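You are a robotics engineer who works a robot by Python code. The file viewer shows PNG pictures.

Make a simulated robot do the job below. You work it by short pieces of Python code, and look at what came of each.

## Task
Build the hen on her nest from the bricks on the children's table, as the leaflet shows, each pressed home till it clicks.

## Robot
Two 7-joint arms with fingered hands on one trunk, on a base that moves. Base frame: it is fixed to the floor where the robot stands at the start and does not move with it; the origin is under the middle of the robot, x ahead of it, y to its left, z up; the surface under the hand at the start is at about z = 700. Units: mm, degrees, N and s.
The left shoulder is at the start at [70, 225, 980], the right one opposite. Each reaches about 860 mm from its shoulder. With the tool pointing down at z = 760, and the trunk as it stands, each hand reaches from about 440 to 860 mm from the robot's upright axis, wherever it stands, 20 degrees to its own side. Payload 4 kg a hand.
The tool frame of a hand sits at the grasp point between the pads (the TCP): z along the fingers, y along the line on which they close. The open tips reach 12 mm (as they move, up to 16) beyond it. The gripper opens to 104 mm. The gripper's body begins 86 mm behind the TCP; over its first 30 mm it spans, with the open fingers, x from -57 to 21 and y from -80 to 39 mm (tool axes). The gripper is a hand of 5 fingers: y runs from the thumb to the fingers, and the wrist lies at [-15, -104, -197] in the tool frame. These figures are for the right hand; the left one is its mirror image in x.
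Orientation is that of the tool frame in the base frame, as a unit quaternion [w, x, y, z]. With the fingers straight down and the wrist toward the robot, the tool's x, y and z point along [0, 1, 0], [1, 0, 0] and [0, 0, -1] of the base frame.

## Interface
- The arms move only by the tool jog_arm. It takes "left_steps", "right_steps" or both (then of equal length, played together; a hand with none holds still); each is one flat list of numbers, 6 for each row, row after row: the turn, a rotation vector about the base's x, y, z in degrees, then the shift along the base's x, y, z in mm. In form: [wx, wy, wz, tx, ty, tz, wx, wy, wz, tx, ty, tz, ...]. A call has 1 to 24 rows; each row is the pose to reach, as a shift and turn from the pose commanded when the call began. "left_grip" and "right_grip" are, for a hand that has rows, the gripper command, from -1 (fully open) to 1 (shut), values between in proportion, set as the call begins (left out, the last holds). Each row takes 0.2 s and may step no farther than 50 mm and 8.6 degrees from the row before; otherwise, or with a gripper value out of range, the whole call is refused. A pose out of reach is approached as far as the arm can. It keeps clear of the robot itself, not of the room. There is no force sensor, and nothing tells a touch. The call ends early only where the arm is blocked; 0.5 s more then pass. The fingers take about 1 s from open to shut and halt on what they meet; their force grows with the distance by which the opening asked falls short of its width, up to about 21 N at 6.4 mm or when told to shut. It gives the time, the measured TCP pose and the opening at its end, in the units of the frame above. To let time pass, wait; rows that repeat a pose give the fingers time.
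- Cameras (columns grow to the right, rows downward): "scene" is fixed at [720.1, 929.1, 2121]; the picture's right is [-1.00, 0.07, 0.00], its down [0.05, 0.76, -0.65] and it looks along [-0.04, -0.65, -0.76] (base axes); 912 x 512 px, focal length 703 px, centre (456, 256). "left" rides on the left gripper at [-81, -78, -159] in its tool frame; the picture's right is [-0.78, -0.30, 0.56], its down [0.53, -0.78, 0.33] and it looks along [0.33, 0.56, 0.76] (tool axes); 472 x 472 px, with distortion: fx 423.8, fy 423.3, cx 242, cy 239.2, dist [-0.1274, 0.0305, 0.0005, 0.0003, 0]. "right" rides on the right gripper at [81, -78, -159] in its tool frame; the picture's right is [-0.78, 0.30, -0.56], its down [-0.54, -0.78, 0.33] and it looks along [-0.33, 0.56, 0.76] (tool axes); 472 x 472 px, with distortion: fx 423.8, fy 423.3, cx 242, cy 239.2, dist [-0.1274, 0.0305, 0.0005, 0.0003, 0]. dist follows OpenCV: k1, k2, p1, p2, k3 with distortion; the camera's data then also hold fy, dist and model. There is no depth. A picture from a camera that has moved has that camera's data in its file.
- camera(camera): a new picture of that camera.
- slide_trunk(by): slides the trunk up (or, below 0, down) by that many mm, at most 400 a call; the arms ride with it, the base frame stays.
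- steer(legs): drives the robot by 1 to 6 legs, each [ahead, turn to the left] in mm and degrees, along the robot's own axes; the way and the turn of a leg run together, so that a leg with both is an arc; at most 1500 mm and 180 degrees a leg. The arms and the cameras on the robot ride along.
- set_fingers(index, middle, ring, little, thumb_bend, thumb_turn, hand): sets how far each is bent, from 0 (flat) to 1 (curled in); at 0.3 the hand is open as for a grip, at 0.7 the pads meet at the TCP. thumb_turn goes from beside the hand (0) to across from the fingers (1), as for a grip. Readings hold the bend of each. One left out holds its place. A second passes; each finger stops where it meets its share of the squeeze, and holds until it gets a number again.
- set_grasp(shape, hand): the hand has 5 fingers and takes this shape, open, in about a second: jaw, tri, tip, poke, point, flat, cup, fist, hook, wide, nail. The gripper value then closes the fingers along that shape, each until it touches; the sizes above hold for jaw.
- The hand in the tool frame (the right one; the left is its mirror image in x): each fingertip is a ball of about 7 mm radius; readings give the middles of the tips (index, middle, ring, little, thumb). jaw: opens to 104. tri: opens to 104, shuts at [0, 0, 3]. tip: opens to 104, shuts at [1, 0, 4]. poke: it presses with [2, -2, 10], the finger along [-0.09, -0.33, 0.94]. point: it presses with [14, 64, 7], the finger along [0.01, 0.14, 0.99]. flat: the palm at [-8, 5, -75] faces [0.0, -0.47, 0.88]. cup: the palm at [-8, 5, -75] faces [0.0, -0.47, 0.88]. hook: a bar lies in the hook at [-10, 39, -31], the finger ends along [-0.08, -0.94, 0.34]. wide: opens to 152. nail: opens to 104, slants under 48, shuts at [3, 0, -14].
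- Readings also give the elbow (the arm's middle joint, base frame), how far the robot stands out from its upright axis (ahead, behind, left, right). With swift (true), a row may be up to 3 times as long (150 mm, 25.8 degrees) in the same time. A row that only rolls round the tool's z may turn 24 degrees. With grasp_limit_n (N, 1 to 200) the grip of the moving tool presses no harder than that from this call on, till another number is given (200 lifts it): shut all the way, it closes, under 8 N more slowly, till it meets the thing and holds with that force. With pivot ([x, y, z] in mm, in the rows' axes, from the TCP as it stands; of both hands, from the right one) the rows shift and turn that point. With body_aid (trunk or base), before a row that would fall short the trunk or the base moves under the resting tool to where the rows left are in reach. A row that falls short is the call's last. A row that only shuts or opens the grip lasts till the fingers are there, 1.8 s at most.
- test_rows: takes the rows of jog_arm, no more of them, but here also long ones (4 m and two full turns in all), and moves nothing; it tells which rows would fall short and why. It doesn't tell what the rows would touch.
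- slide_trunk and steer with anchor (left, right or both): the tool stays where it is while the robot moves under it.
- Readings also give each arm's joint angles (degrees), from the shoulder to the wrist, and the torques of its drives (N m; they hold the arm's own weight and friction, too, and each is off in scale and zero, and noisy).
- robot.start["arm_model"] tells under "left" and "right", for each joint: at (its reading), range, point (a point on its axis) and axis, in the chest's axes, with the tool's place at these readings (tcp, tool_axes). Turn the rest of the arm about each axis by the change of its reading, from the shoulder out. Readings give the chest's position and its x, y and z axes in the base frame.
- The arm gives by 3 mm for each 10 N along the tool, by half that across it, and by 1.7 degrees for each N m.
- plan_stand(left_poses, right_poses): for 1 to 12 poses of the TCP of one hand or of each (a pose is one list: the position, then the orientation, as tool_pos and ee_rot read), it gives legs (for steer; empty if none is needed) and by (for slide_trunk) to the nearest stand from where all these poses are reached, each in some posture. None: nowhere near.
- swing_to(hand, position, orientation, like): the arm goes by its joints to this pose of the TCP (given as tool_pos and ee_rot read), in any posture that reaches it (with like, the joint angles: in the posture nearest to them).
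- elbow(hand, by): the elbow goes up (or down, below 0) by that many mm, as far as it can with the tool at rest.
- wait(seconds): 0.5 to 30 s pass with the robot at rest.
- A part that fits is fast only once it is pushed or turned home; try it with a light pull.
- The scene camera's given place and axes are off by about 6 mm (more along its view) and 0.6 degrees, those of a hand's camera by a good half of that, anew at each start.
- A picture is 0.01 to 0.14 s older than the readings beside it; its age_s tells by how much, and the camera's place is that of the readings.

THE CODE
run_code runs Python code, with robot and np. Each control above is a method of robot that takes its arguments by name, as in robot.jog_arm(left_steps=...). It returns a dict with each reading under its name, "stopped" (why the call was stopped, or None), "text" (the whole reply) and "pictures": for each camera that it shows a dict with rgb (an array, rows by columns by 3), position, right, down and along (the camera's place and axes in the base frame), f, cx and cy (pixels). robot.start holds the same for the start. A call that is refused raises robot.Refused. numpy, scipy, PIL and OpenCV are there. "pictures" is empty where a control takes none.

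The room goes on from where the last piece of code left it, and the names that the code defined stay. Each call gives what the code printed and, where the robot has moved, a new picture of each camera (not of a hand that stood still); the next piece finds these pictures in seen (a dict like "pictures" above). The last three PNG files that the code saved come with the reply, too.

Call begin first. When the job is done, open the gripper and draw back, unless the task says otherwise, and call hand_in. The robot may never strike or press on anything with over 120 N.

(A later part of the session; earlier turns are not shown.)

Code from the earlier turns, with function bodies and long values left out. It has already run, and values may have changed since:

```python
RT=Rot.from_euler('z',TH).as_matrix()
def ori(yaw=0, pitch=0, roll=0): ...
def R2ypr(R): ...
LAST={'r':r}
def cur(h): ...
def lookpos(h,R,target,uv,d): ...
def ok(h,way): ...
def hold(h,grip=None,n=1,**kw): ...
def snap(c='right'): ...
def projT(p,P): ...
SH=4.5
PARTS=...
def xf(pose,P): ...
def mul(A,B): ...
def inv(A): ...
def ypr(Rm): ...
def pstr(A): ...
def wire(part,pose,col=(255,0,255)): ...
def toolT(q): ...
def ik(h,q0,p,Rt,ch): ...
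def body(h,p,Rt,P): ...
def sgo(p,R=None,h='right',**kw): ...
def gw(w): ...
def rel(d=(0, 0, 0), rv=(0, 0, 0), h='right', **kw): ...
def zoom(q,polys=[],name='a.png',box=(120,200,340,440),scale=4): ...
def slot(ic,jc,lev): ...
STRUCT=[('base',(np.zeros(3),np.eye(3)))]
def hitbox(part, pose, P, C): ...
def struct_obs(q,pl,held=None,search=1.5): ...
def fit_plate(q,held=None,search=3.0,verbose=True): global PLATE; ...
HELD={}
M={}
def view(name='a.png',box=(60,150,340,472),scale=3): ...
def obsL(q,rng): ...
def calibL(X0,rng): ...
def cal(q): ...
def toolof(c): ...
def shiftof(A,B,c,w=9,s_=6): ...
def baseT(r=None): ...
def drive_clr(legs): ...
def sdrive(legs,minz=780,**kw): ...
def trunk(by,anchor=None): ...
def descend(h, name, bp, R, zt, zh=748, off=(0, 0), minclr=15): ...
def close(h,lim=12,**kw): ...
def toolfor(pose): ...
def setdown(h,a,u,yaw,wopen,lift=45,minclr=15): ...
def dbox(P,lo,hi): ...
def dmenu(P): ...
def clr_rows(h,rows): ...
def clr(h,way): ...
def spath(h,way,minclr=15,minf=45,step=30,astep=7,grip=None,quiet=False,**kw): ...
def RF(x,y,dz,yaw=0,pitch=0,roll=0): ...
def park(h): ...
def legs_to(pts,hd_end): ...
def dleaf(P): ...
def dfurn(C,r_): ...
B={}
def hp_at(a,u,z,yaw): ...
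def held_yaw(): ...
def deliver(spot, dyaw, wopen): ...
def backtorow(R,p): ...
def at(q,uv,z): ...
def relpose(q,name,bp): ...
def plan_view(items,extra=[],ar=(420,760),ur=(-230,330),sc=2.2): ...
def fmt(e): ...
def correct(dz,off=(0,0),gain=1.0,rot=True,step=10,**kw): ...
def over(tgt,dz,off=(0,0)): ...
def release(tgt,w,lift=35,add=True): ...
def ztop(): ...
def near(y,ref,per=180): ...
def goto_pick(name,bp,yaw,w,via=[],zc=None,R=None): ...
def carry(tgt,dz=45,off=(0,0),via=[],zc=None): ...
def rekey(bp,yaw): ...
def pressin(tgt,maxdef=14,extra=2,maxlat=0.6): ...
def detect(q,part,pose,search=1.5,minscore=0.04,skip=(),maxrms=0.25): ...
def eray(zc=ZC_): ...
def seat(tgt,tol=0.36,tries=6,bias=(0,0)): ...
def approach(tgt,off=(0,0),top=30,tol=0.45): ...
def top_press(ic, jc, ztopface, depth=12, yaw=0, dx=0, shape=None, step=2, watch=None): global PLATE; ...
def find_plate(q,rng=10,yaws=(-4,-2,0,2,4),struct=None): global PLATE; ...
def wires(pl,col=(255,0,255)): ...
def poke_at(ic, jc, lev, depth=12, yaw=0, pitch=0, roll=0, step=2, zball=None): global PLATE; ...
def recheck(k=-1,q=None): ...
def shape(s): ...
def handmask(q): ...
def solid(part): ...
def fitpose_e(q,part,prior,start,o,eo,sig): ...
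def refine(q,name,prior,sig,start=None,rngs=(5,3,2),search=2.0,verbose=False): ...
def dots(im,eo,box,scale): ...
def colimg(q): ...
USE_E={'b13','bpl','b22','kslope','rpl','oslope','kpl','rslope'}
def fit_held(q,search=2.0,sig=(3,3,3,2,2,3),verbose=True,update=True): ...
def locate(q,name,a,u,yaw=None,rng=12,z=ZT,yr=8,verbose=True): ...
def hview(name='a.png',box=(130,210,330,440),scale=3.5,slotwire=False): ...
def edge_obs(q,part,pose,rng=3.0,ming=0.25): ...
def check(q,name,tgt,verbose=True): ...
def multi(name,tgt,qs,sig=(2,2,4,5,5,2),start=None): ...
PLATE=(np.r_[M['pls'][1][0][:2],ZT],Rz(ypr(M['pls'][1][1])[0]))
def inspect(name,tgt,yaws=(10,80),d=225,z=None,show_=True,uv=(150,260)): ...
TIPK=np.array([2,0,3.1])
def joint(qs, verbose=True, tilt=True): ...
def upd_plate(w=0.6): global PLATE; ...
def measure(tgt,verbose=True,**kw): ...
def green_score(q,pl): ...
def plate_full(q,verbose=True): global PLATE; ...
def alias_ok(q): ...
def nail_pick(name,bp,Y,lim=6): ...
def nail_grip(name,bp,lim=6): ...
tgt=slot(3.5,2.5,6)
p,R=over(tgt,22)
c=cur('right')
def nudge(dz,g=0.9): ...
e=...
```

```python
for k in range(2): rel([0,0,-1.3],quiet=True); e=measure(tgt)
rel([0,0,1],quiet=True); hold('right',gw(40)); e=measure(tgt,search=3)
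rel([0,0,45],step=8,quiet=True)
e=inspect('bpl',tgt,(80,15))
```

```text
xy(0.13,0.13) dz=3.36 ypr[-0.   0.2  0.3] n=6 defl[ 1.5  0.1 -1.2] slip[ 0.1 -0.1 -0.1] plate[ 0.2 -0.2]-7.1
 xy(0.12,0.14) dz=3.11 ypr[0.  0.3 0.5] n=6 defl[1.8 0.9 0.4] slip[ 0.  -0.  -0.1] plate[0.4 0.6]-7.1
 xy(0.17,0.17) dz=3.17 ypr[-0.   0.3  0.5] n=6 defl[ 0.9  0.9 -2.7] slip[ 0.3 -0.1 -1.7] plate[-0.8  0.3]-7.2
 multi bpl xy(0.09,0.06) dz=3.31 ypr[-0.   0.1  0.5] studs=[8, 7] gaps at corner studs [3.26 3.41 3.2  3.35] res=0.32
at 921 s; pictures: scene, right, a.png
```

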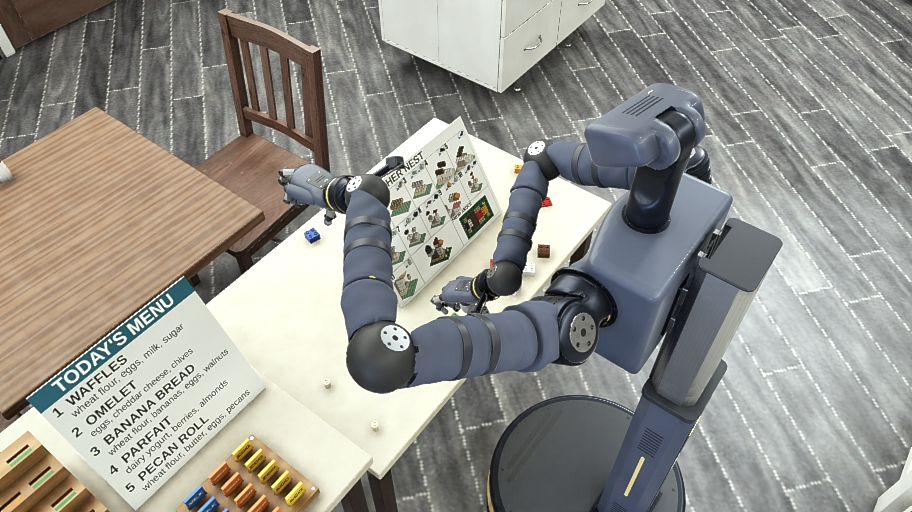

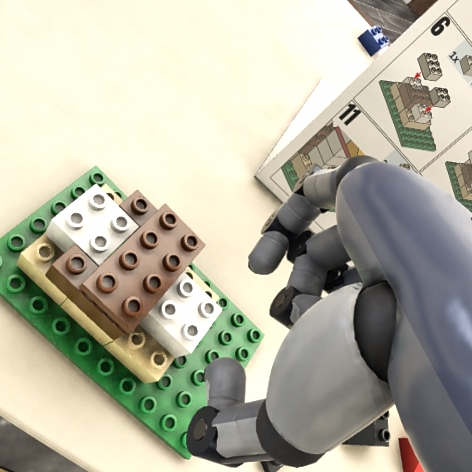

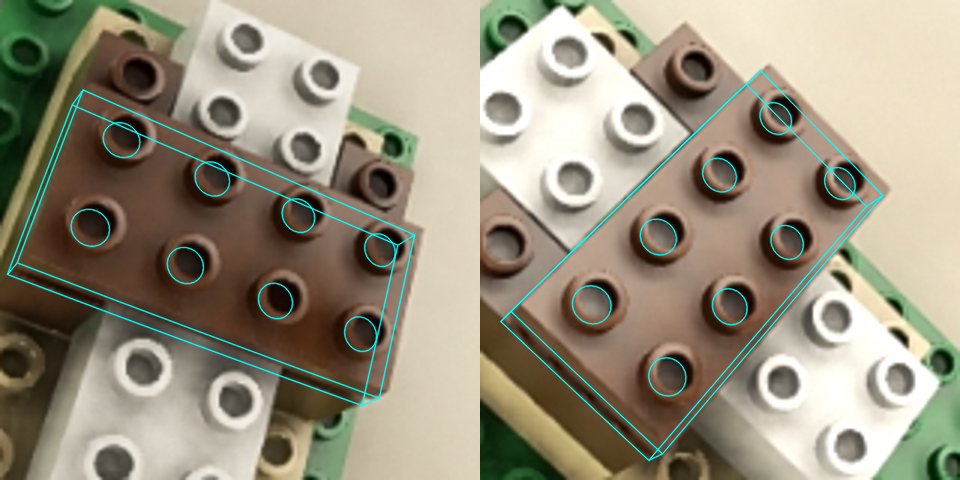

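```python
def poke_at(ic,jc,lev,depth=12,yaw=0,pitch=6,roll=0,step=2,extra=0,held=None):
    h='right'; R=ori(ypr(PLATE[1])[0]+yaw,pitch,roll); tip=RT.T@R@TIPK; S_=slot(ic,jc,lev)[0]; zb=SH+7
    P=xf(PLATE,S_)+[0,0,zb]-tip; zc=max(P[2]+12+extra,ztop()+18,cur(h)[2])
    if cur(h)[2]<zc-0.5: rel([0,0,zc-cur(h)[2]],step=10,quiet=True)
    spath(h,[(np.r_[P[:2],zc],R),(P+[0,0,8+extra],R)],step=15,quiet=True)
    def st():
        q=cal(snap()); pl=fit_plate(q,(PARTS[held[0]],mul(PLATE,held[1])) if held else None,verbose=False); tl=toolT(q); t=xf(inv(pl),xf(tl,TIPK))-S_-[0,0,zb]; M.update(q=q,pl=pl); upd_plate(); return t
    t=st()
    if not alias_ok(M['q']): raise RuntimeError('plate lost')
    rel(M['pl'][1]@np.r_[-t[:2],0]+[0,0,1.5+extra-t[2]],step=4,quiet=True); t=st()
    for k in range(2):
        if np.hypot(*t[:2])>0.7: rel(M['pl'][1]@np.r_[-0.8*t[:2],0],quiet=True); t=st()
    z0=t[2]; c0=cur(h)[2]; out=[]; t0=t.copy(); p0=PLATE[0].copy()
    while True:
        rel([0,0,-step],quiet=True); t=st(); load=(t[2]-z0)-(cur(h)[2]-c0); out.append(f"{t[2]:.1f}/{load:.1f}")
        if load>depth or len(out)>20 or np.hypot(*t[:2])>5: break
    p1=PLATE[0].copy(); M['pq']=M['q']; t1=t.copy(); tp=LAST['r']['right_fingertips'][0]
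    for k in range(int(np.ceil((load+3)/3))): rel([0,0,3],step=1.5,quiet=True); t=st()
    rel([0,0,14],step=7,quiet=True); st()
    print(' poke (height/give):',' '.join(out),'xy',t0[:2].round(1),t1[:2].round(1),'tip',tp,'plate moved',(p1-p0)[:2].round(1),(PLATE[0]-p0)[:2].round(1))
    if not alias_ok(M['q']): plate_full(M['q'])
def pokeshape():
    rel([0,0,max(0,ztop()+30-cur('right')[2])],step=12,quiet=True); shape('poke'); hold('right',None,3)
pokeshape()
poke_at(3.5,2.5,7,depth=13,extra=3.3,held=('bpl',tgt))
e=inspect('bpl',tgt,(15,80))
```

```text
plate: too few studs 0
plate: too few studs 0
plate: too few studs 0
plate: too few studs 0
plate: too few studs 0
 poke (height/give): 3.2/-0.5 0.7/-1.0 -0.7/-0.3 -1.3/1.0 -2.2/2.2 -1.5/4.8 -2.9/5.4 -3.1/7.2 -3.2/9.2 -3.5/10.9 -3.4/12.9 -5.3/13.0 xy [-0.4 -0.4] [ 2.3 -0.4] tip [3.2, -1.9, 2.7] plate moved [1.1 0.5] [-5.9  2.5]
 multi bpl xy(0.06,0.05) dz=-0.04 ypr[0.  0.1 0.1] studs=[6, 8] gaps at corner studs [-0.03 -0.01 -0.08 -0.06] res=0.38
at 944 s; pictures: scene, right, a.png
```

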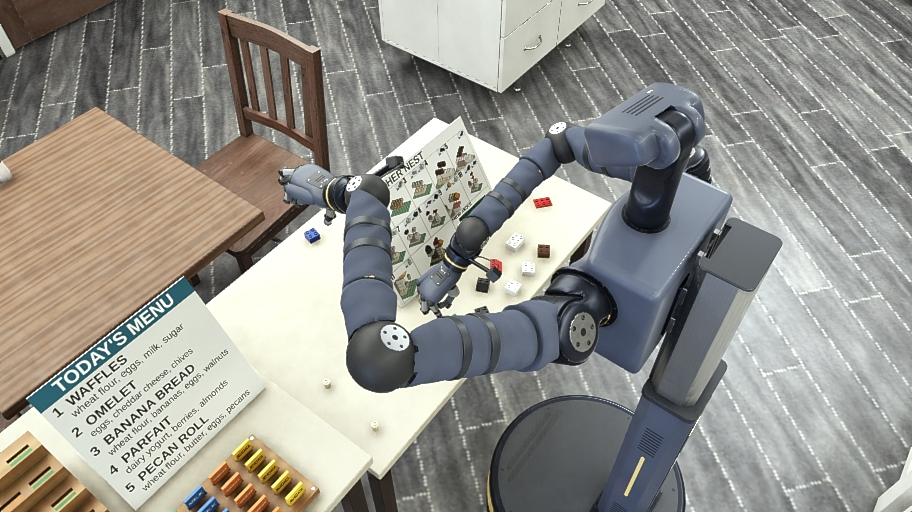

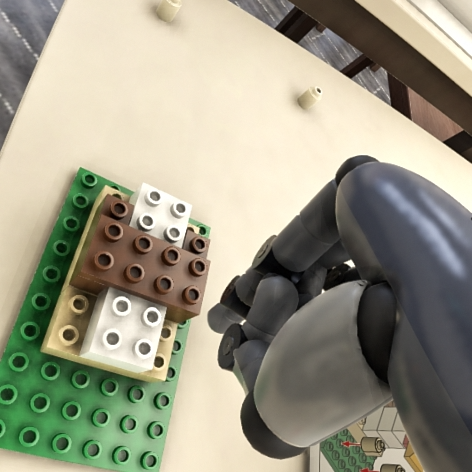

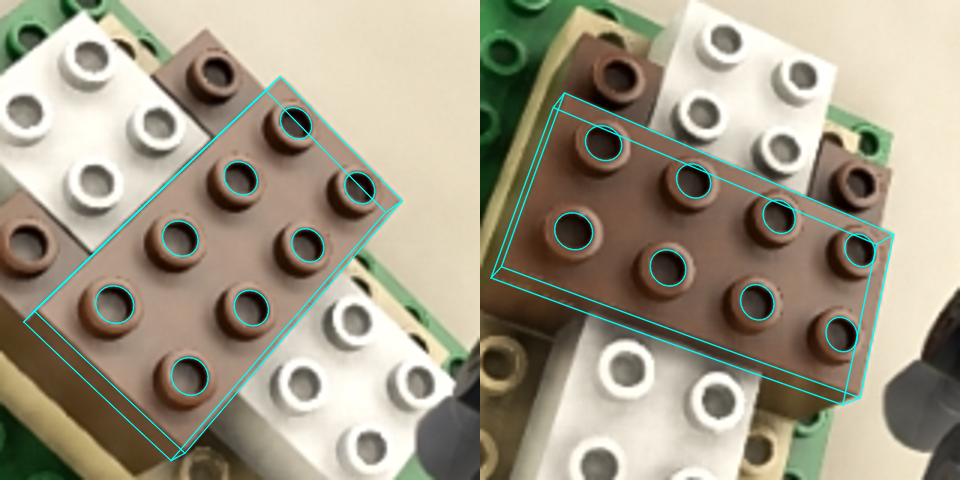

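```python
STRUCT.append(('bpl',tgt)); print(pstr(PLATE))
def seat(tgt,tol=0.42,tries=5,bias=(0,0)):
    h='right'; e=M['e']; ext=max(PARTS[HELD['name']]['ni'],PARTS[HELD['name']]['nj'])*8-8
    for k in range(tries):
        for m in range(6):   # down to light contact
            z0=e[0][2]; st=float(np.clip(z0-3.0,1.2,2.2)); rel([0,0,-st],h=h,quiet=True); e=measure(tgt,verbose=False)
            if (z0-e[0][2]<0.45 and e[0][2]<4.6) or e[0][2]<2.6: break
        er=eray(); yw=ypr(e[1])[0]; print('  contact',fmt(e),'n',M['n'],'ray-corrected',er,'give',round(M['df'][2]-M['df0'][2],1))
        if (e[0][2]<2.7 and np.hypot(*e[0][:2])<0.5) or (np.hypot(*er)<tol and abs(np.radians(yw))*ext<0.3): return True
        load=max(0.8,M['df'][2]-M['df0'][2]); b=e[0][:2]-er; z0=e[0][2]
        rel([0,0,load+1.2],h=h,quiet=True); e=measure(tgt,verbose=False)
        for m in range(4):
            er=e[0][:2]-b-np.array(bias); yw=ypr(e[1])[0]
            if np.hypot(*er)<0.3 and abs(np.radians(yw))*ext<0.25: break
            p0=PLATE[0].copy(); e0=e
            rel(M['T'][1]@np.r_[-0.8*er,0]+[0,0,0.4 if e[0][2]<z0+0.5 else 0],[0,0,0 if abs(yw)<0.25 else -0.8*yw],h=h,quiet=True); e=measure(tgt,verbose=False)
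        print('  lifted',fmt(e))
        if e[0][2]<z0+0.15 and np.linalg.norm(e[0][:2]-(eray(z0)))<0.1 and k>0: print('  seems caught'); return None
    return False
def approach(tgt,off=(0,0),top=30,tol=0.45):
    measure(tgt)
    if not alias_ok(M['q']): raise RuntimeError('plate lost')
    if np.any(off):
        correct(top,off); e=measure(tgt,verbose=False)
        if np.linalg.norm(e[0][:2]-off)>1.0: correct(top,off,0.8); measure(tgt,verbose=False)
    correct(12,off,step=6); measure(tgt,verbose=False)
    correct(6.5,np.array(off)*0.1,0.9,step=4); e=measure(tgt,verbose=False)
    for k in range(4):
        if np.hypot(*e[0][:2])<tol and abs(ypr(e[1])[0])<0.8: break
        correct(6,(0,0),0.7,step=4); e=measure(tgt,verbose=False)
    print('  above',fmt(e),'n',M['n']); M['df0']=M['df'].copy()
    return seat(tgt)
def trishape():
    rel([0,0,max(0,ztop()+30-cur('right')[2])],step=12,quiet=True); shape('tri'); HELD['sig']=None
trishape()
bp=B['w23']; Y=ypr(bp[1])[0]
bp=goto_pick('w23',bp,Y,54)
bp=descend('right','w23',bp,ori(ypr(bp[1])[0]),718,off=(0,-7)); close('right',15)
tgt=slot(1,2.5,6)
carry(tgt,35,(0,2))
okk=approach(tgt,(0,1.8),top=18); print(okk)
```

```text
[519.17 440.58 700.  ] ypr[-7.1  0.   0. ]
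w23 [562.89  75.67 700.  ] ypr[-0.82 -0.   -0.  ] n=6/6 rms=0.08 sc=0.49
w23 [563.13  76.52 700.  ] ypr[-0.81 -0.   -0.  ] n=6/6 rms=0.06 sc=0.55
w23 [563.2   75.04 700.  ] ypr[-0.7 -0.  -0. ] n=6/6 rms=0.07 sc=0.56
 last correction [-0.83 -0.46 -5.73]
w23 [562.65  75.74 700.  ] ypr[-0.81 -0.   -0.  ] n=6/6 rms=0.15 sc=0.53
 tool-brick [-0.47 -7.6  18.54]
 held n=[0, 1, 2, 3, 4, 5] rms=0.03 moved in hand [-3.17  0.01  0.62] [-0.29  0.55  1.59]
 width 25.3 brick [559.39  75.68 700.81] ypr[ 0.84  0.52 -0.26] tips [[8.8, 19.1, 3.4], [-9.4, 18.6, 3.3], [0.6, -23.8, 3.3]]
 xy(0.25,1.26) dz=33.97 ypr[-0.2 -0.5 -0.6] n=6 defl[0.1 0.7 0. ] slip[-0.4  0.7 -0.2] plate[0.5 1. ]-7.1
  above xy(-1.11,-0.28) dz=6.12 ypr[-0.2  0.2 -0.3] n 6
  contact xy(-0.88,0.22) dz=3.87 ypr[-0.3  0.1 -0.1] n 6 ray-corrected [-0.61 -0.05] give 1.4
  lifted xy(-0.20,-0.15) dz=5.65 ypr[0.1 0.4 0.1]
  contact xy(0.01,-0.09) dz=3.19 ypr[ 0.2  0.5 -0.5] n 6 ray-corrected [-0.05 -0.04] give 2.0
True
at 968 s; pictures: scene, right
```

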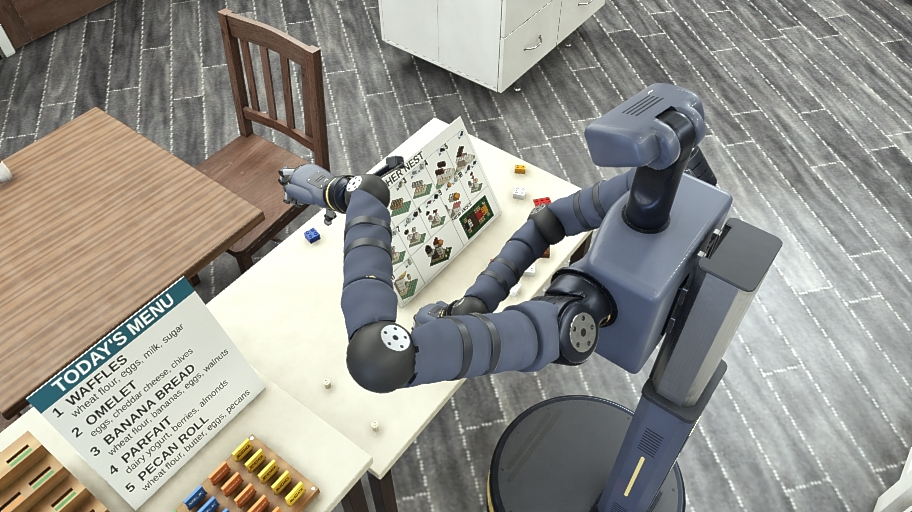

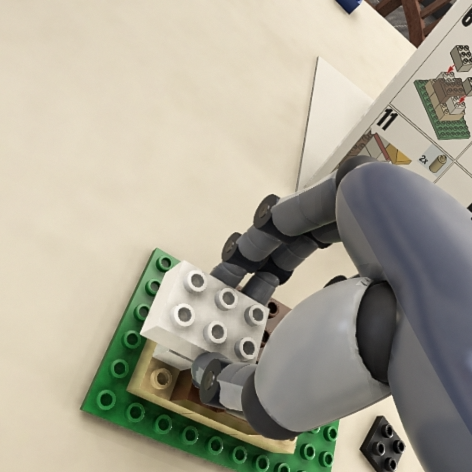

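```python
def pressin(tgt,maxdef=11,extra=2,maxlat=0.7):
    h='right'; hold(h,1,grasp_limit_n=200); done=0; z0=HELD['pose'][0][2]; out=[]
    while True:
        rel([0,0,-2],h=h,quiet=True); e=measure(tgt,verbose=False); g=M['df'][2]-M['df0'][2]; out.append(f"{e[0][2]:.1f}/{g:.1f}")
        if e[0][2]<0.5: done+=1
        if done>extra or g>maxdef: break
        if not done and ((e[0][2]>3.0 and np.hypot(*eray())>maxlat) or z0-HELD['pose'][0][2]>3.5): print(' off-centre or slipping'); break
    print('  press',' '.join(out),'|',fmt(e)); return e
def release(tgt,w,lift=45):
    h='right'
    rel([0,0,max(0,M['df'][2]-M['df0'][2]-1)],h=h,step=2,quiet=True)
    hold(h,gw(w)); rel([0,0,lift],h=h,step=10,quiet=True)
    q=cal(snap()); M['pl']=fit_plate(q,(PARTS[HELD['name']],mul(PLATE,tgt)),verbose=False); upd_plate()
    if not alias_ok(q): plate_full(q)
def finish(tgt,w=48,yaws=(10,70),**kw):
    e=pressin(tgt,**kw)
    if e[0][2]>2.6: return False
    release(tgt,w); e=inspect(HELD['name'],tgt,yaws,show_=False); p=PARTS[HELD['name']]
    cor=xf(e,np.array([[sx*(p['nj']*8-8),sy*(p['ni']*8-8),0] for sx in(-1,1) for sy in(-1,1)]))[:,2]
    if cor.max()<0.45: STRUCT.append((HELD['name'],tgt)); return True
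    return False
def get22(key,name='w22',ref=0):
    bp=rekey(B[key],near(ypr(B[key][1])[0],ref,90)); bp=goto_pick(name,bp,ypr(bp[1])[0],54)
    bp=descend('right',name,bp,ori(ypr(bp[1])[0]),718); HELD['sig']=None; close('right',15)
if finish(tgt):
    get22('w22d'); tgt=slot(5.5,2.5,6); carry(tgt,35,(0,-2)); okk=approach(tgt,(0,-1.8),top=18); print(okk)
```

```text
press 2.9/3.9 2.1/4.2 0.1/4.9 -0.4/5.8 -0.5/7.6 | xy(-0.00,-0.11) dz=-0.54 ypr[ 0.4  0.2 -0.7]
 multi w23 xy(-0.01,0.09) dz=-0.01 ypr[ 0.4 -0.2 -0.2] studs=[6, 6] gaps at corner studs [ 0.02 -0.1   0.08 -0.04] res=0.29
w22 [482.16 208.64 700.  ] ypr[ 3.97  0.   -0.  ] n=4/4 rms=0.06 sc=0.55
w22 [482.52 207.86 700.  ] ypr[ 3.97 -0.   -0.  ] n=4/4 rms=0.12 sc=0.53
w22 [481.83 208.6  700.  ] ypr[ 3.97  0.   -0.  ] n=4/4 rms=0.05 sc=0.53
 last correction [-0.11  0.75 -3.71]
w22 [483.27 208.07 700.  ] ypr[ 4. -0. -0.] n=4/4 rms=0.13 sc=0.51
 tool-brick [-0.55 -0.09 18.01]
 held n=[0, 1, 2, 3] rms=0.02 moved in hand [-2.17 -0.02  0.46] [-0.5   0.79  2.15]
 width 28.7 brick [481.85 208.16 700.9 ] ypr[ 6.14  0.82 -0.44] tips [[8.8, 18.9, 3.4], [-9.3, 20.7, 4.2], [-0.4, -23.2, 2.6]]
 xy(0.52,-1.52) dz=33.82 ypr[-0.5 -1.  -1.2] n=4 defl[ 0.   0.3 -0.4] slip[-0.3  0.6 -0.2] plate[-0.3 -0.6]-6.9
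  above xy(-0.27,0.22) dz=6.10 ypr[-0.2  0.  -0.1] n 4
  contact xy(0.18,-0.68) dz=2.99 ypr[-0.2  0.1 -0.6] n 4 ray-corrected [ 0.03 -0.52] give 2.8
  lifted xy(0.08,-0.25) dz=5.44 ypr[-0.   0.1  0. ]
  contact xy(0.14,-0.47) dz=3.05 ypr[-0.2  0.4 -0.7] n 4 ray-corrected [ 0.02 -0.34] give 1.6
True
at 998 s; pictures: scene, right
```

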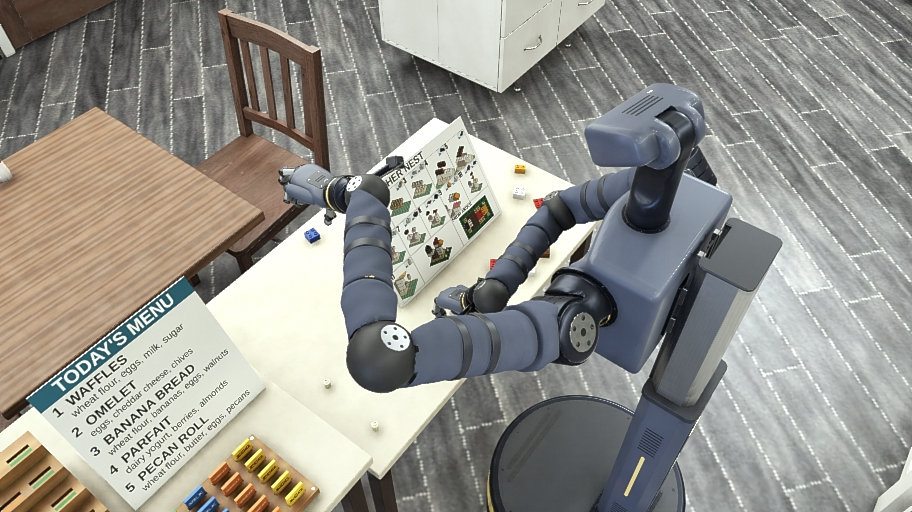

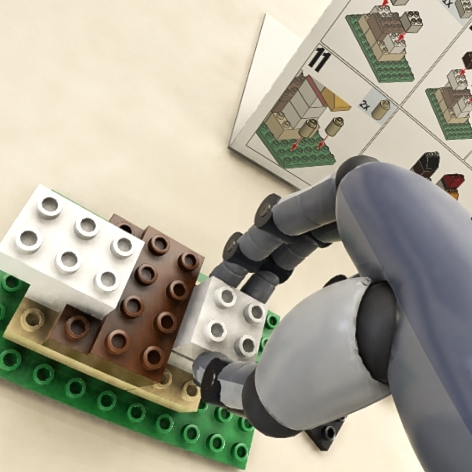

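```python
USE_E.discard('b22')
if finish(tgt):
    get22('w22a'); tgt=slot(5.5,2.5,9); carry(tgt,30); okk=approach(tgt); print(okk)
    if okk and finish(tgt):
        get22('b22','b22'); tgt=slot(0.5,2.5,9); carry(tgt,30); okk=approach(tgt); print(okk); hview(box=(100,200,330,460),scale=3,slotwire=True)
```

```text
press 2.8/2.5 2.7/4.6 2.0/5.4 0.1/4.8 -0.4/6.5 -0.2/8.3 | xy(-0.10,-0.35) dz=-0.24 ypr[-0.3  0.3 -0.6]
 multi w22 xy(0.06,0.11) dz=-0.03 ypr[-0.1 -0.2 -0.2] studs=[4, 4] gaps at corner studs [-0.03 -0.08  0.03 -0.03] res=0.33
w22 [484.32 134.42 700.  ] ypr[31.07  0.   -0.  ] n=4/4 rms=0.05 sc=0.48
w22 [483.55 134.46 700.  ] ypr[31.01 -0.    0.  ] n=4/4 rms=0.04 sc=0.50
w22 [483.48 134.55 700.  ] ypr[30.86  0.   -0.  ] n=4/4 rms=0.05 sc=0.49
 last correction [ 0.92  1.33 -3.35]
w22 [483.51 134.16 700.  ] ypr[30.82  0.   -0.  ] n=4/4 rms=0.08 sc=0.48
 tool-brick [ 0.9  -0.6  17.81]
 held n=[0, 1, 2, 3] rms=0.01 moved in hand [-0.16 -0.85 -0.36] [-1.35  0.51  1.21]
 width 26.3 brick [483.3  133.17 699.98] ypr[32.03  1.12 -0.98] tips [[7.5, 20.0, 4.2], [-7.8, 19.8, 4.3], [0.3, -23.0, 3.0]]
 xy(0.44,1.23) dz=29.05 ypr[-0.7 -1.   0.4] n=4 defl[ 0.   0.6 -0.9] slip[ 0.6  0.8 -0.5] plate[-0.  -0.1]-6.6
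  above xy(0.14,-0.43) dz=5.87 ypr[ 0.1 -0.2 -0.4] n 4
  contact xy(-0.01,-0.19) dz=3.30 ypr[-0.3 -0.1 -0.7] n 4 ray-corrected [-0.01 -0.19] give 1.5
True
  press 2.9/2.9 2.6/4.4 -0.0/4.2 -0.6/5.6 -0.3/7.4 | xy(-0.06,-0.38) dz=-0.33 ypr[-0.2  0.2 -0.8]
 multi w22 xy(0.18,0.09) dz=-0.13 ypr[-0.1 -0.4 -0.4] studs=[4, 4] gaps at corner studs [-0.12 -0.24 -0.01 -0.13] res=0.33
b22 [485.21  57.4  700.  ] ypr[32.48 -0.    0.  ] n=3/4 rms=0.02 sc=0.54
b22 [485.18  57.58 700.  ] ypr[32.54 -0.   -0.  ] n=4/4 rms=0.07 sc=0.57
b22 [484.2   57.99 700.  ] ypr[32.63 -0.   -0.  ] n=4/4 rms=0.05 sc=0.63
 last correction [-1.12  1.4  -2.87]
b22 [484.12  57.76 700.  ] ypr[32.55  0.   -0.  ] n=4/4 rms=0.07 sc=0.64
 tool-brick [ 0.57 -0.31 17.87]
 held n=[0, 1, 2, 3] rms=0.07 moved in hand [-0.25 -1.47 -0.16] [-0.86 -0.64  0.4 ]
 width 25.8 brick [483.65  56.1  699.82] ypr[32.93 -0.06 -1.07] tips [[9.2, 19.5, 3.9], [-8.7, 19.5, 3.5], [0.1, -23.0, 2.5]]
 xy(0.87,0.16) dz=28.07 ypr[-0.3  0.4 -0.8] n=4 defl[ 0.2  0.5 -1.9] slip[-0.1 -0.  -0.1] plate[-0.9  0.5]-7.0
  above xy(-0.07,0.19) dz=5.67 ypr[-0.3 -0.5  0. ] n 4
  contact xy(0.01,0.17) dz=3.25 ypr[-0.5 -0.1 -1.6] n 4 ray-corrected [-0.01  0.19] give 0.3
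True
at 1056 s; pictures: scene, right, a.png
```

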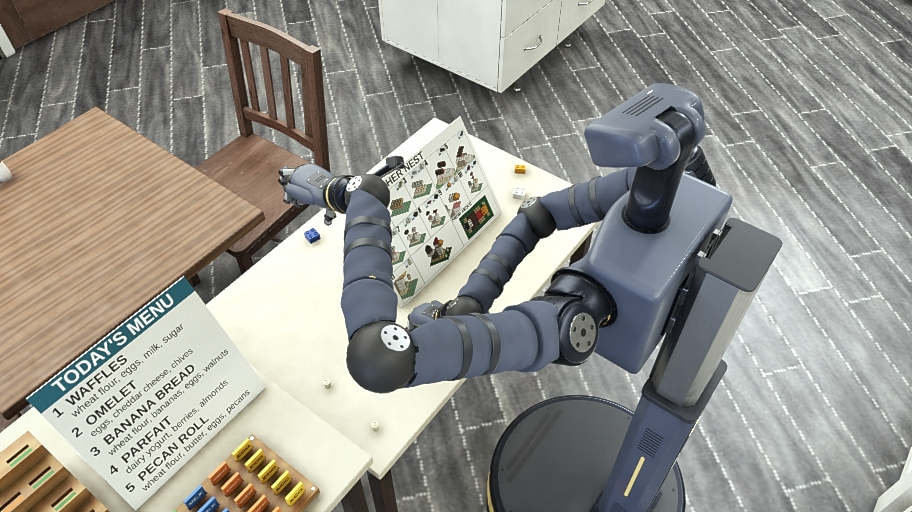

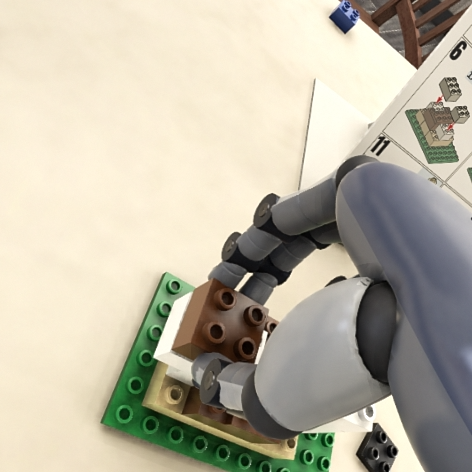

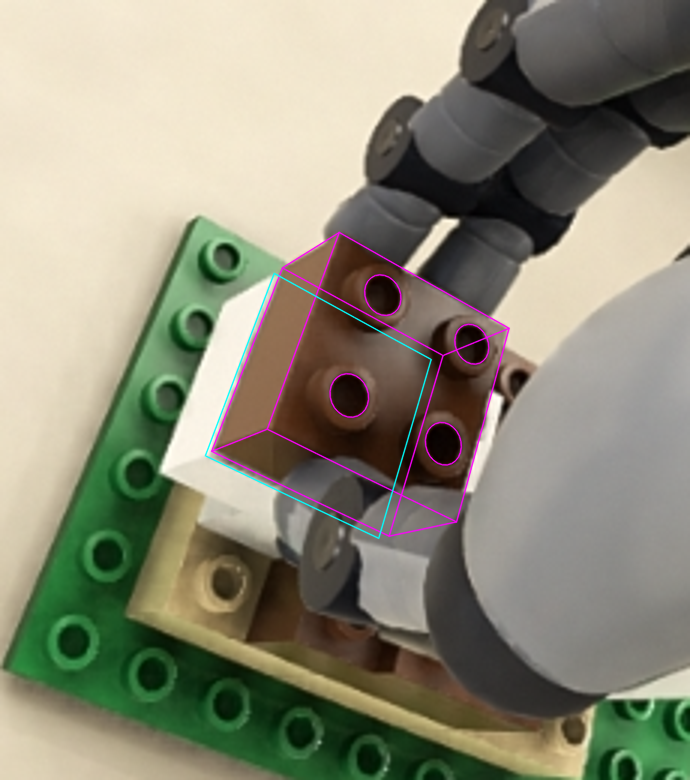

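```python
print(tgt, HELD.get('name'))
M=finish(tgt)
```

```text
(array([ 0., 64., 64.]), array([[1., 0., 0.],
       [0., 1., 0.],
       [0., 0., 1.]])) b22
  press 2.7/2.1 2.3/3.6 1.5/4.0 -0.7/4.8 -0.7/5.8 -0.9/7.3 | xy(0.31,-0.19) dz=-0.93 ypr[ 0.1  0.2 -1.2]
 multi b22 xy(0.13,0.21) dz=-0.23 ypr[-0.1 -0.2 -0.5] studs=[4, 4] gaps at corner studs [-0.2  -0.34 -0.13 -0.27] res=0.38
at 1067 s; pictures: scene, right
```

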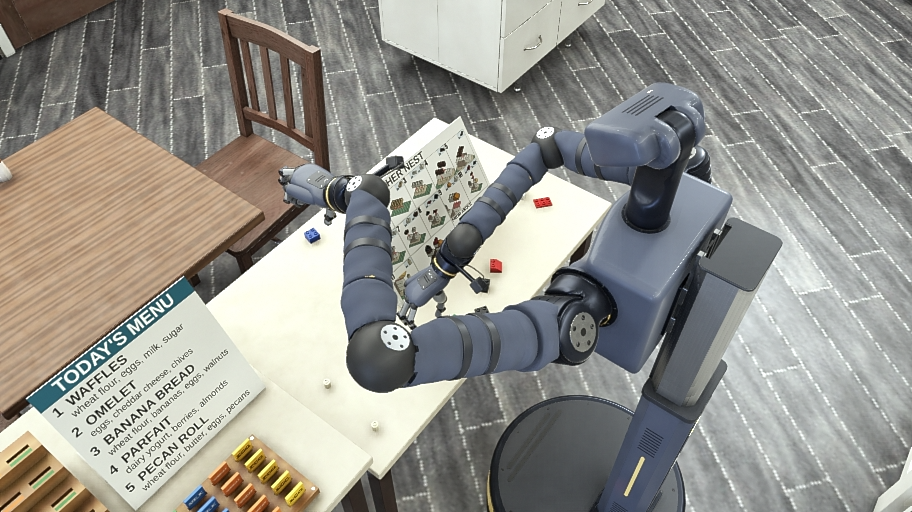

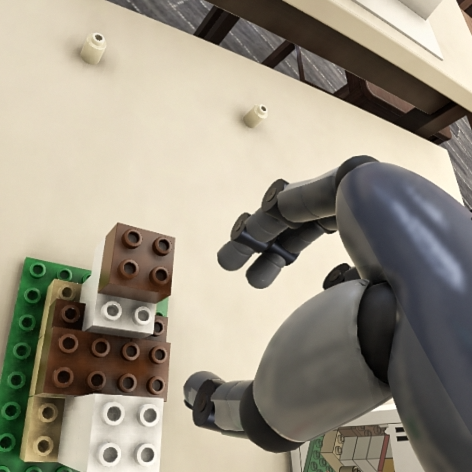

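```python
import inspect as _insp
try:
    joint(M['qs'])
except Exception as e: print('joint',e)
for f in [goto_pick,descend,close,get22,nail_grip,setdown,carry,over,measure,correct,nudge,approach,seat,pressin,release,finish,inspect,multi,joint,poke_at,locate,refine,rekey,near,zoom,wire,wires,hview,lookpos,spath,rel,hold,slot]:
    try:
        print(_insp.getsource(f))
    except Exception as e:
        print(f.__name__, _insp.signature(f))
print(STRUCT)
print(PARTS)
```

```text
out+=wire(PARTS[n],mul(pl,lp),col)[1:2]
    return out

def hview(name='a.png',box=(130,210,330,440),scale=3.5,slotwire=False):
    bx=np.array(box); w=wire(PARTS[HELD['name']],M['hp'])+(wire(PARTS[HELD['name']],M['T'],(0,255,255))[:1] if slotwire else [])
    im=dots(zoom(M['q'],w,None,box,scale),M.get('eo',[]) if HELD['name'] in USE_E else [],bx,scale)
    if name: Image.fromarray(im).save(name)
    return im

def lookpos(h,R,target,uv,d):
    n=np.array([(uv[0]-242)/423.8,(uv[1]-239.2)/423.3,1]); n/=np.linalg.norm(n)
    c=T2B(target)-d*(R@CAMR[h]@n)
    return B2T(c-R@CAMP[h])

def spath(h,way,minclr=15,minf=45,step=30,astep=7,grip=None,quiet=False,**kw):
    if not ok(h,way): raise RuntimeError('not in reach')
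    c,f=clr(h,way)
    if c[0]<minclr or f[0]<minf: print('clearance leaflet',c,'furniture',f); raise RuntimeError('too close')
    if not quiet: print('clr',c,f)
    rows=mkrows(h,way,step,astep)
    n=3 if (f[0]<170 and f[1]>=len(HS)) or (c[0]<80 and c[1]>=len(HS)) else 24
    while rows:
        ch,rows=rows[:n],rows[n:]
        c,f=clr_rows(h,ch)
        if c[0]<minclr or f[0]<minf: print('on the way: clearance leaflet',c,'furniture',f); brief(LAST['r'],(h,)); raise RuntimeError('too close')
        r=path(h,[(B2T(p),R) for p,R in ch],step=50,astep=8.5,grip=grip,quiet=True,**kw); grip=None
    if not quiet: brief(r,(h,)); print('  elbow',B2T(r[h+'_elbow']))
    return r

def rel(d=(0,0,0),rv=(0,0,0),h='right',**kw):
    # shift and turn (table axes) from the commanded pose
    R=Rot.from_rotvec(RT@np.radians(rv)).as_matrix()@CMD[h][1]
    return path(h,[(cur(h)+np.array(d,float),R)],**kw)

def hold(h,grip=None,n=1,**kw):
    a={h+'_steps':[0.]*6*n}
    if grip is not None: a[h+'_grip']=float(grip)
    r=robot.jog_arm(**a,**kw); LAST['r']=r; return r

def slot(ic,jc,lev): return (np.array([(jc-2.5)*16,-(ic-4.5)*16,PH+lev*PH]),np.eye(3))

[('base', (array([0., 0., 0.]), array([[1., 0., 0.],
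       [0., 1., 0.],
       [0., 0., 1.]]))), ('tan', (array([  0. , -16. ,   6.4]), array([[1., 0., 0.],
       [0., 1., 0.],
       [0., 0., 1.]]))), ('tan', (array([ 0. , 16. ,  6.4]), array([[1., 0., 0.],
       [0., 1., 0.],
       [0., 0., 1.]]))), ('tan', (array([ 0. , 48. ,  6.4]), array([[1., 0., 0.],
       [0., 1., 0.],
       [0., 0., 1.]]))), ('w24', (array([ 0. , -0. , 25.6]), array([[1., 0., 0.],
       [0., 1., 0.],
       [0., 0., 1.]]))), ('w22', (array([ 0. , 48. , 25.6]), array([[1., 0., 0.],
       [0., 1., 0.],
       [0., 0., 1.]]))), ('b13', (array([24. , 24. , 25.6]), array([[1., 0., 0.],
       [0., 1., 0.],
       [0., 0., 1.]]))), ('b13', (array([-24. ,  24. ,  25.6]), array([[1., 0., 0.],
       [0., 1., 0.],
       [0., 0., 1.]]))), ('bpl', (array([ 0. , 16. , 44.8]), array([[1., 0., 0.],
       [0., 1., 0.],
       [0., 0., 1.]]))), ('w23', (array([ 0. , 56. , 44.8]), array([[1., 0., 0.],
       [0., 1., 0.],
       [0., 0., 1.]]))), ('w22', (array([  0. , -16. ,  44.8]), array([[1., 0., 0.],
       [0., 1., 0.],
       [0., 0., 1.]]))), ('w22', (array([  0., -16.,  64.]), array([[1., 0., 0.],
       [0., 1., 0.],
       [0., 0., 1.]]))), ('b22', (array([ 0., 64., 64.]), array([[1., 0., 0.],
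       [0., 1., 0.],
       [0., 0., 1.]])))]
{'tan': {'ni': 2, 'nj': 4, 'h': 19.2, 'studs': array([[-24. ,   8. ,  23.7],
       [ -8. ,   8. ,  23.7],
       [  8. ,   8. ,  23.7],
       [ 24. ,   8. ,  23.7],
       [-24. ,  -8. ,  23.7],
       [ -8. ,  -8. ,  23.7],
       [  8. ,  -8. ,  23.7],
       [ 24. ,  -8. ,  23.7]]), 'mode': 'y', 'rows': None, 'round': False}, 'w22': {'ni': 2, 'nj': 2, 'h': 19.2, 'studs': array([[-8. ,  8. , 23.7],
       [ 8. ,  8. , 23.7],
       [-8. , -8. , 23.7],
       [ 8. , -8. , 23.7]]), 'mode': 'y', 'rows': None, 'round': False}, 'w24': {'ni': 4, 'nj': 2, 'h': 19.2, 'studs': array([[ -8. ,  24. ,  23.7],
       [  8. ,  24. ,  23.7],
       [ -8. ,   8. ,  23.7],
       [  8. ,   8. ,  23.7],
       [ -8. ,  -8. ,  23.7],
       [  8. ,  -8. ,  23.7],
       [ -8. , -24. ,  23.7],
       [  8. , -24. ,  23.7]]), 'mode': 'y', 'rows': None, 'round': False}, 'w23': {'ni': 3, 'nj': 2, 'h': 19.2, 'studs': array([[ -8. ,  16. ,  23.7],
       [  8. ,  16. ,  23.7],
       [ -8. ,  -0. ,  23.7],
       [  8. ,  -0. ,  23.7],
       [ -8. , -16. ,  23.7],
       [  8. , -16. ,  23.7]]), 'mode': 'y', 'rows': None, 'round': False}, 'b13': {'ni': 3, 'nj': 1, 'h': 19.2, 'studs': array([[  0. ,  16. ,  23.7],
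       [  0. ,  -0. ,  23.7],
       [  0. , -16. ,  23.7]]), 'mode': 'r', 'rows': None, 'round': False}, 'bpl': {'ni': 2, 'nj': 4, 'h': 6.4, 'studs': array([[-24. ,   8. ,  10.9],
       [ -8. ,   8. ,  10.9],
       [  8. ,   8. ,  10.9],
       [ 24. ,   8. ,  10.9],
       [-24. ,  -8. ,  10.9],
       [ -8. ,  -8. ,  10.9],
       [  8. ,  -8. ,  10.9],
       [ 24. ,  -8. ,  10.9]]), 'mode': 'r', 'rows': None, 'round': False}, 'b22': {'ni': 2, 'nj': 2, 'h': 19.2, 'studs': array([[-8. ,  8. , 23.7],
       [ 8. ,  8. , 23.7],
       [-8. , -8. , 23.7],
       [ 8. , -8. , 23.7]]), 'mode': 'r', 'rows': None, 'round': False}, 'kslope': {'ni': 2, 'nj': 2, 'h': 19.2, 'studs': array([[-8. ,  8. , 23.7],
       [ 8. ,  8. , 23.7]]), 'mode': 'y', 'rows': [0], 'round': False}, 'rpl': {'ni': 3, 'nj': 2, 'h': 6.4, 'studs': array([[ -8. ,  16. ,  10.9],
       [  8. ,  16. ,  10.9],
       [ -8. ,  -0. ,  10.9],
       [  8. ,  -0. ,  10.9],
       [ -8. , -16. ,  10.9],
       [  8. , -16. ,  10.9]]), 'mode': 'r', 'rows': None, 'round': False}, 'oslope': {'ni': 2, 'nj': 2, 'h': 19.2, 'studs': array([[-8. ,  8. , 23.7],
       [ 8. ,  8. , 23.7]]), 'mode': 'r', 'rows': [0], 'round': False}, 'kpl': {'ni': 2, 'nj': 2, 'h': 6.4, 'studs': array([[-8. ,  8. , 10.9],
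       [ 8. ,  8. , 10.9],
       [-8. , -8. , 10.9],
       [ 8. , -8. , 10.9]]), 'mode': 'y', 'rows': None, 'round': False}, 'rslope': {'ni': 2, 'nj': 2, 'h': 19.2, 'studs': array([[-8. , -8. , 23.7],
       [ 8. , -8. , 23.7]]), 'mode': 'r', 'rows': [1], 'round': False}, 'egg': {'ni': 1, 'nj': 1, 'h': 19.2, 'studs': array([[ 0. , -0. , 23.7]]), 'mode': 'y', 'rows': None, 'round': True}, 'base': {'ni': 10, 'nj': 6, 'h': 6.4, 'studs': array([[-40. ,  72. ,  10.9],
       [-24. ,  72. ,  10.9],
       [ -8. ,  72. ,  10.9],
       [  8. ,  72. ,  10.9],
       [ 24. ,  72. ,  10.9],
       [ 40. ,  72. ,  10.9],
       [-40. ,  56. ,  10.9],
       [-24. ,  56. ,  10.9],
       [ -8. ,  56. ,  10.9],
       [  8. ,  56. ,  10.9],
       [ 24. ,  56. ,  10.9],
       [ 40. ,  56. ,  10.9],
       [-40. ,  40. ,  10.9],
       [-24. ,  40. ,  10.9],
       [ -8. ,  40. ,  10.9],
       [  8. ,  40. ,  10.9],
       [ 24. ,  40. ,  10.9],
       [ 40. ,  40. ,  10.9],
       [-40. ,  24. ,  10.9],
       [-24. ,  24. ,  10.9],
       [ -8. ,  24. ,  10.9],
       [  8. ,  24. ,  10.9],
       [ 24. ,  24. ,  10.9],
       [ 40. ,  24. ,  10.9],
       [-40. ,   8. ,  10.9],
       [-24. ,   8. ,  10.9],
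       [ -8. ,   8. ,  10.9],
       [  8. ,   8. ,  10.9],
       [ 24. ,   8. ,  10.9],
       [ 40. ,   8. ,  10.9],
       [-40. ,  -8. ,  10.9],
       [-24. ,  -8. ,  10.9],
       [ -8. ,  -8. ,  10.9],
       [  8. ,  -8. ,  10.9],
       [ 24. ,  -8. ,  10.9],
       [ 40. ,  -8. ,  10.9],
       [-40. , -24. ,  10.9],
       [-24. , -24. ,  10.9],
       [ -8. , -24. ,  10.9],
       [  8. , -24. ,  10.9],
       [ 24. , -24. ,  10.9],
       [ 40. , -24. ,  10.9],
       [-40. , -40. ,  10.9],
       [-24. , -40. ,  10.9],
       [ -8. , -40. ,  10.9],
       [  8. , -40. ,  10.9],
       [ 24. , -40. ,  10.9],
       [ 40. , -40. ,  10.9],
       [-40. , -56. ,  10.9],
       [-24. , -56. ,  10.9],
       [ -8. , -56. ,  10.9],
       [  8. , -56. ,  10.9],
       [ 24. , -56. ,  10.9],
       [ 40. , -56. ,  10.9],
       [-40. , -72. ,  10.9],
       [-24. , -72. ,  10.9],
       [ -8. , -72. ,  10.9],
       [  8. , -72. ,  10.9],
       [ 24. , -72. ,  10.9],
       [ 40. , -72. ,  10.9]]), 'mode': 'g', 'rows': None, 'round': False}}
at 1067 s; pictures: none, as the robot has not moved
```

```python
joint(M['qs'])
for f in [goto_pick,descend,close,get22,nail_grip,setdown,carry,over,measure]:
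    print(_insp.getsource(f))
```

```text
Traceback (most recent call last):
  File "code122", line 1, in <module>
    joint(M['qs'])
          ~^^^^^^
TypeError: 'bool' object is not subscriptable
at 1067 s; pictures: none, as the robot has not moved
```

```python
M={}
e=inspect('b22',tgt,(-10,60),show_=True); joint(M['qs']); print(PLATE[0],ypr(PLATE[1]),ztop())
```

```text
multi b22 xy(-0.11,-0.15) dz=0.06 ypr[-0.   0.2 -0.6] studs=[4, 4] gaps at corner studs [ 0.17  0.01  0.11 -0.05] res=0.53
  1 tan     n= 1 dz=-0.01±1.78 tilt=(0.3,-0.1)
  3 tan     n= 1 dz=-0.34±1.73 tilt=(-0.1,-0.7)
  7 b13     n= 2 dz=0.17±0.26 tilt=(0.3,-0.4)
  8 bpl     n=13 dz=0.09±0.17 tilt=(0.1,-0.1)
  9 w23     n= 2 dz=0.09±0.55 tilt=(-0.5,-0.3)
  11 w22     n= 6 dz=-0.10±0.23 tilt=(-0.0,-0.3)
  12 b22     n= 5 dz=-0.04±0.30 tilt=(-1.1,-0.4)
  rms px 0.067
[518.72 442.72 700.  ] [-7.35  0.    0.  ] 787.7
at 1073 s; pictures: scene, right, a.png
```

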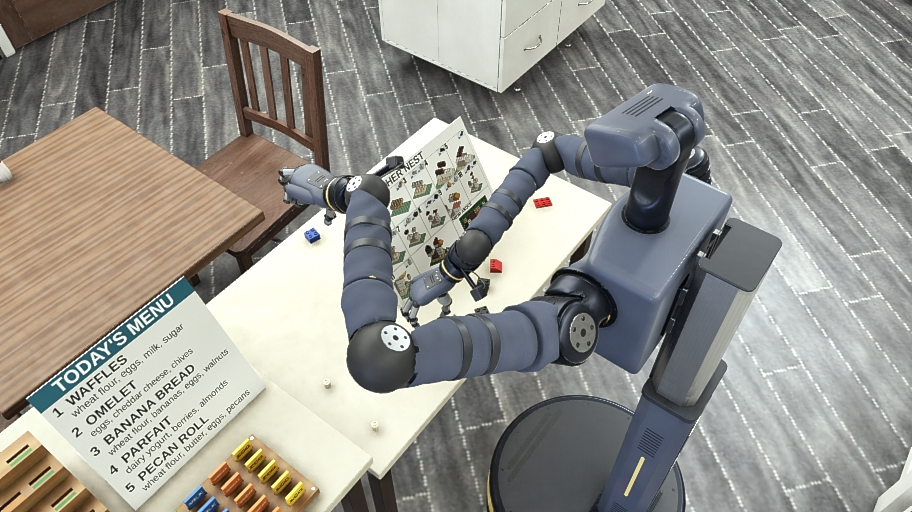

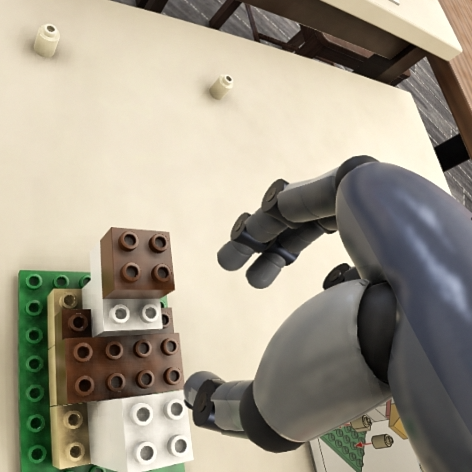

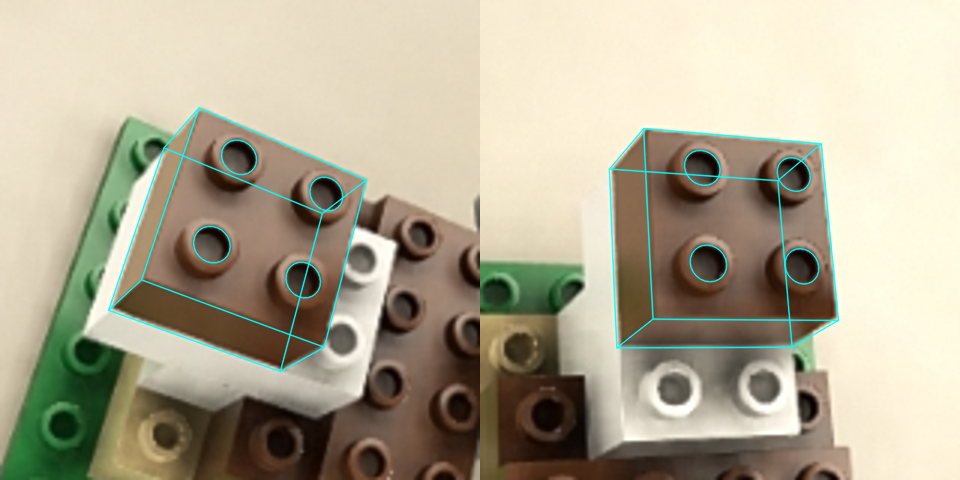

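```python
bp=B['kslope']; print(pstr(bp))
bp=goto_pick('kslope',bp,22.7,54)
q=cal(snap()); c=projT(q,bp[0]+[0,0,10])[0].astype(int)
zoom(q,wire(PARTS['kslope'],bp),'a.png',(c[0]-70,c[1]-70,c[0]+70,c[1]+70),5)
print(LAST['r']['right_fingertips'])
for Y in (-110,-90,-70,-50,90,110,130,150,173):
    print(Y, ok('right',[(np.r_[cur('right')[:2],790],ori(22.7+(Y-22.7)/2)),(np.r_[cur('right')[:2],790],ori(Y)),(np.r_[550,246,718],ori(Y))]))
```

```text
[550.81 245.9  700.  ] ypr[-157.3   -0.     0. ]
  kslope [548.62 245.41 700.  ] ypr[-157.18    0.     -0.  ] studs=0 edges=110/111 med=0.10
[[9.2, 33.7, 4.6], [-9.2, 34.1, 4.0], [-24.9, -7.2, -54.8], [-35.6, -7.5, -62.3], [0.3, -34.7, 3.7]]
right hand would fall short: row 2, 3 (row 2: joint 6, 7 at its end (1 is at the shoulder); short by 2.0 mm and 23.0 degrees; another posture of the arm reaches the last pose; with body_aid the robot looks for a place from which the rows are in reach)
right fingertips at the last pose, as now bent (base frame): [[555.0, -195.0, 713.0], [546.0, -179.0, 713.0], [574.0, -145.0, 772.0], [569.0, -135.0, 779.0], [610.0, -153.0, 714.0]]
-110 False
-90 True
-70 True
-50 True
90 True
110 True
130 True
150 True
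173 True
at 1076 s; pictures: scene, right, a.png
```

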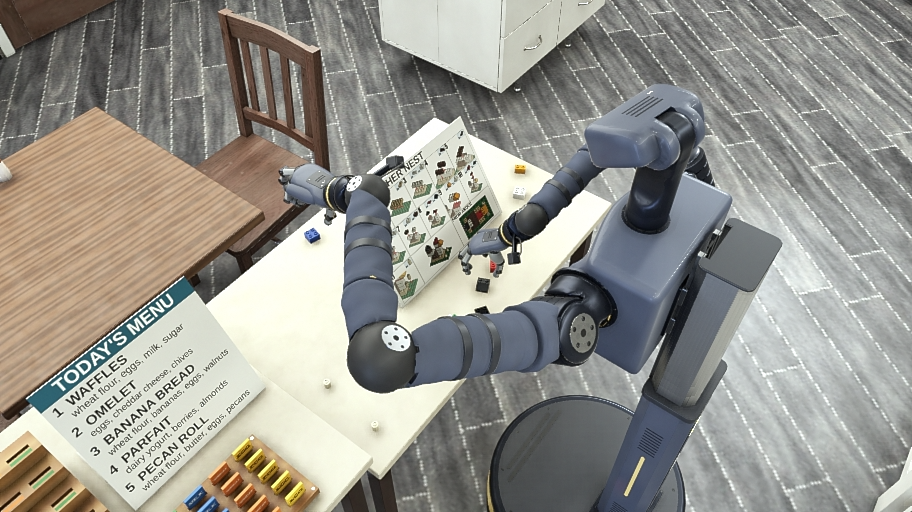

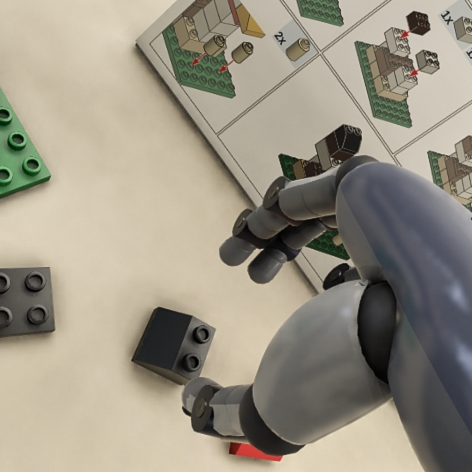

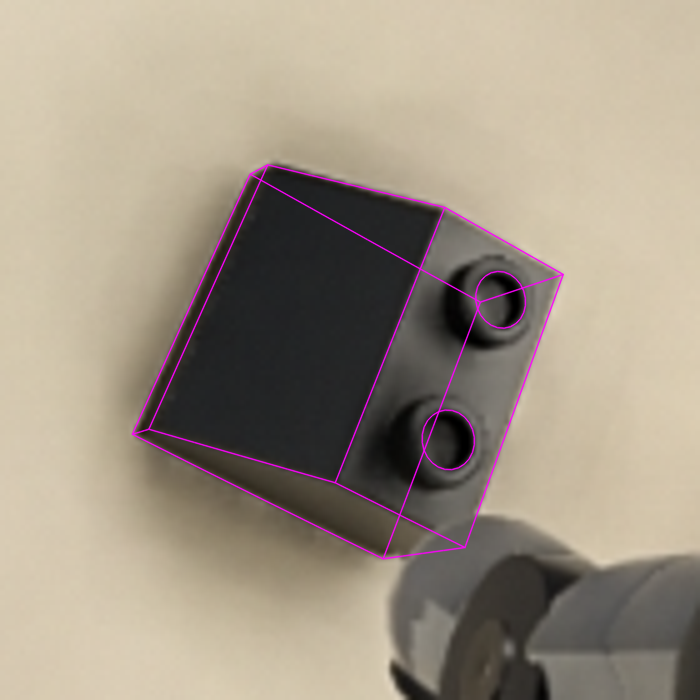

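```python
bp=descend('right','kslope',bp,ori(ypr(bp[1])[0]+180),714.5,off=(0,3.5)); HELD['sig']=None; close('right',12)
hview()
```

```text
kslope [549.25 246.26 700.  ] ypr[-157.25    0.      0.  ] studs=1 edges=113/117 med=0.16
  kslope [549.1  246.57 700.  ] ypr[-157.27    0.      0.  ] studs=2 edges=103/105 med=0.25
 last correction [-1.17  0.98 -4.61]
  kslope [550.47 245.88 700.  ] ypr[-157.17    0.      0.  ] studs=1 edges=101/103 med=0.16
 tool-brick [ 0.33  2.5  14.96]
 held studs=1 edges=67/70 med=0.12 moved in hand [-1.55 -1.26 -0.86] [ 0.14 -1.38  2.26]
 width 27.6 brick [549.22 244.21 699.22] ypr[-154.92    1.33    0.53] tips [[9.0, 17.8, 4.0], [-9.1, 18.9, 3.1], [-0.3, -23.5, 2.9]]
at 1081 s; pictures: scene, right, a.png
```

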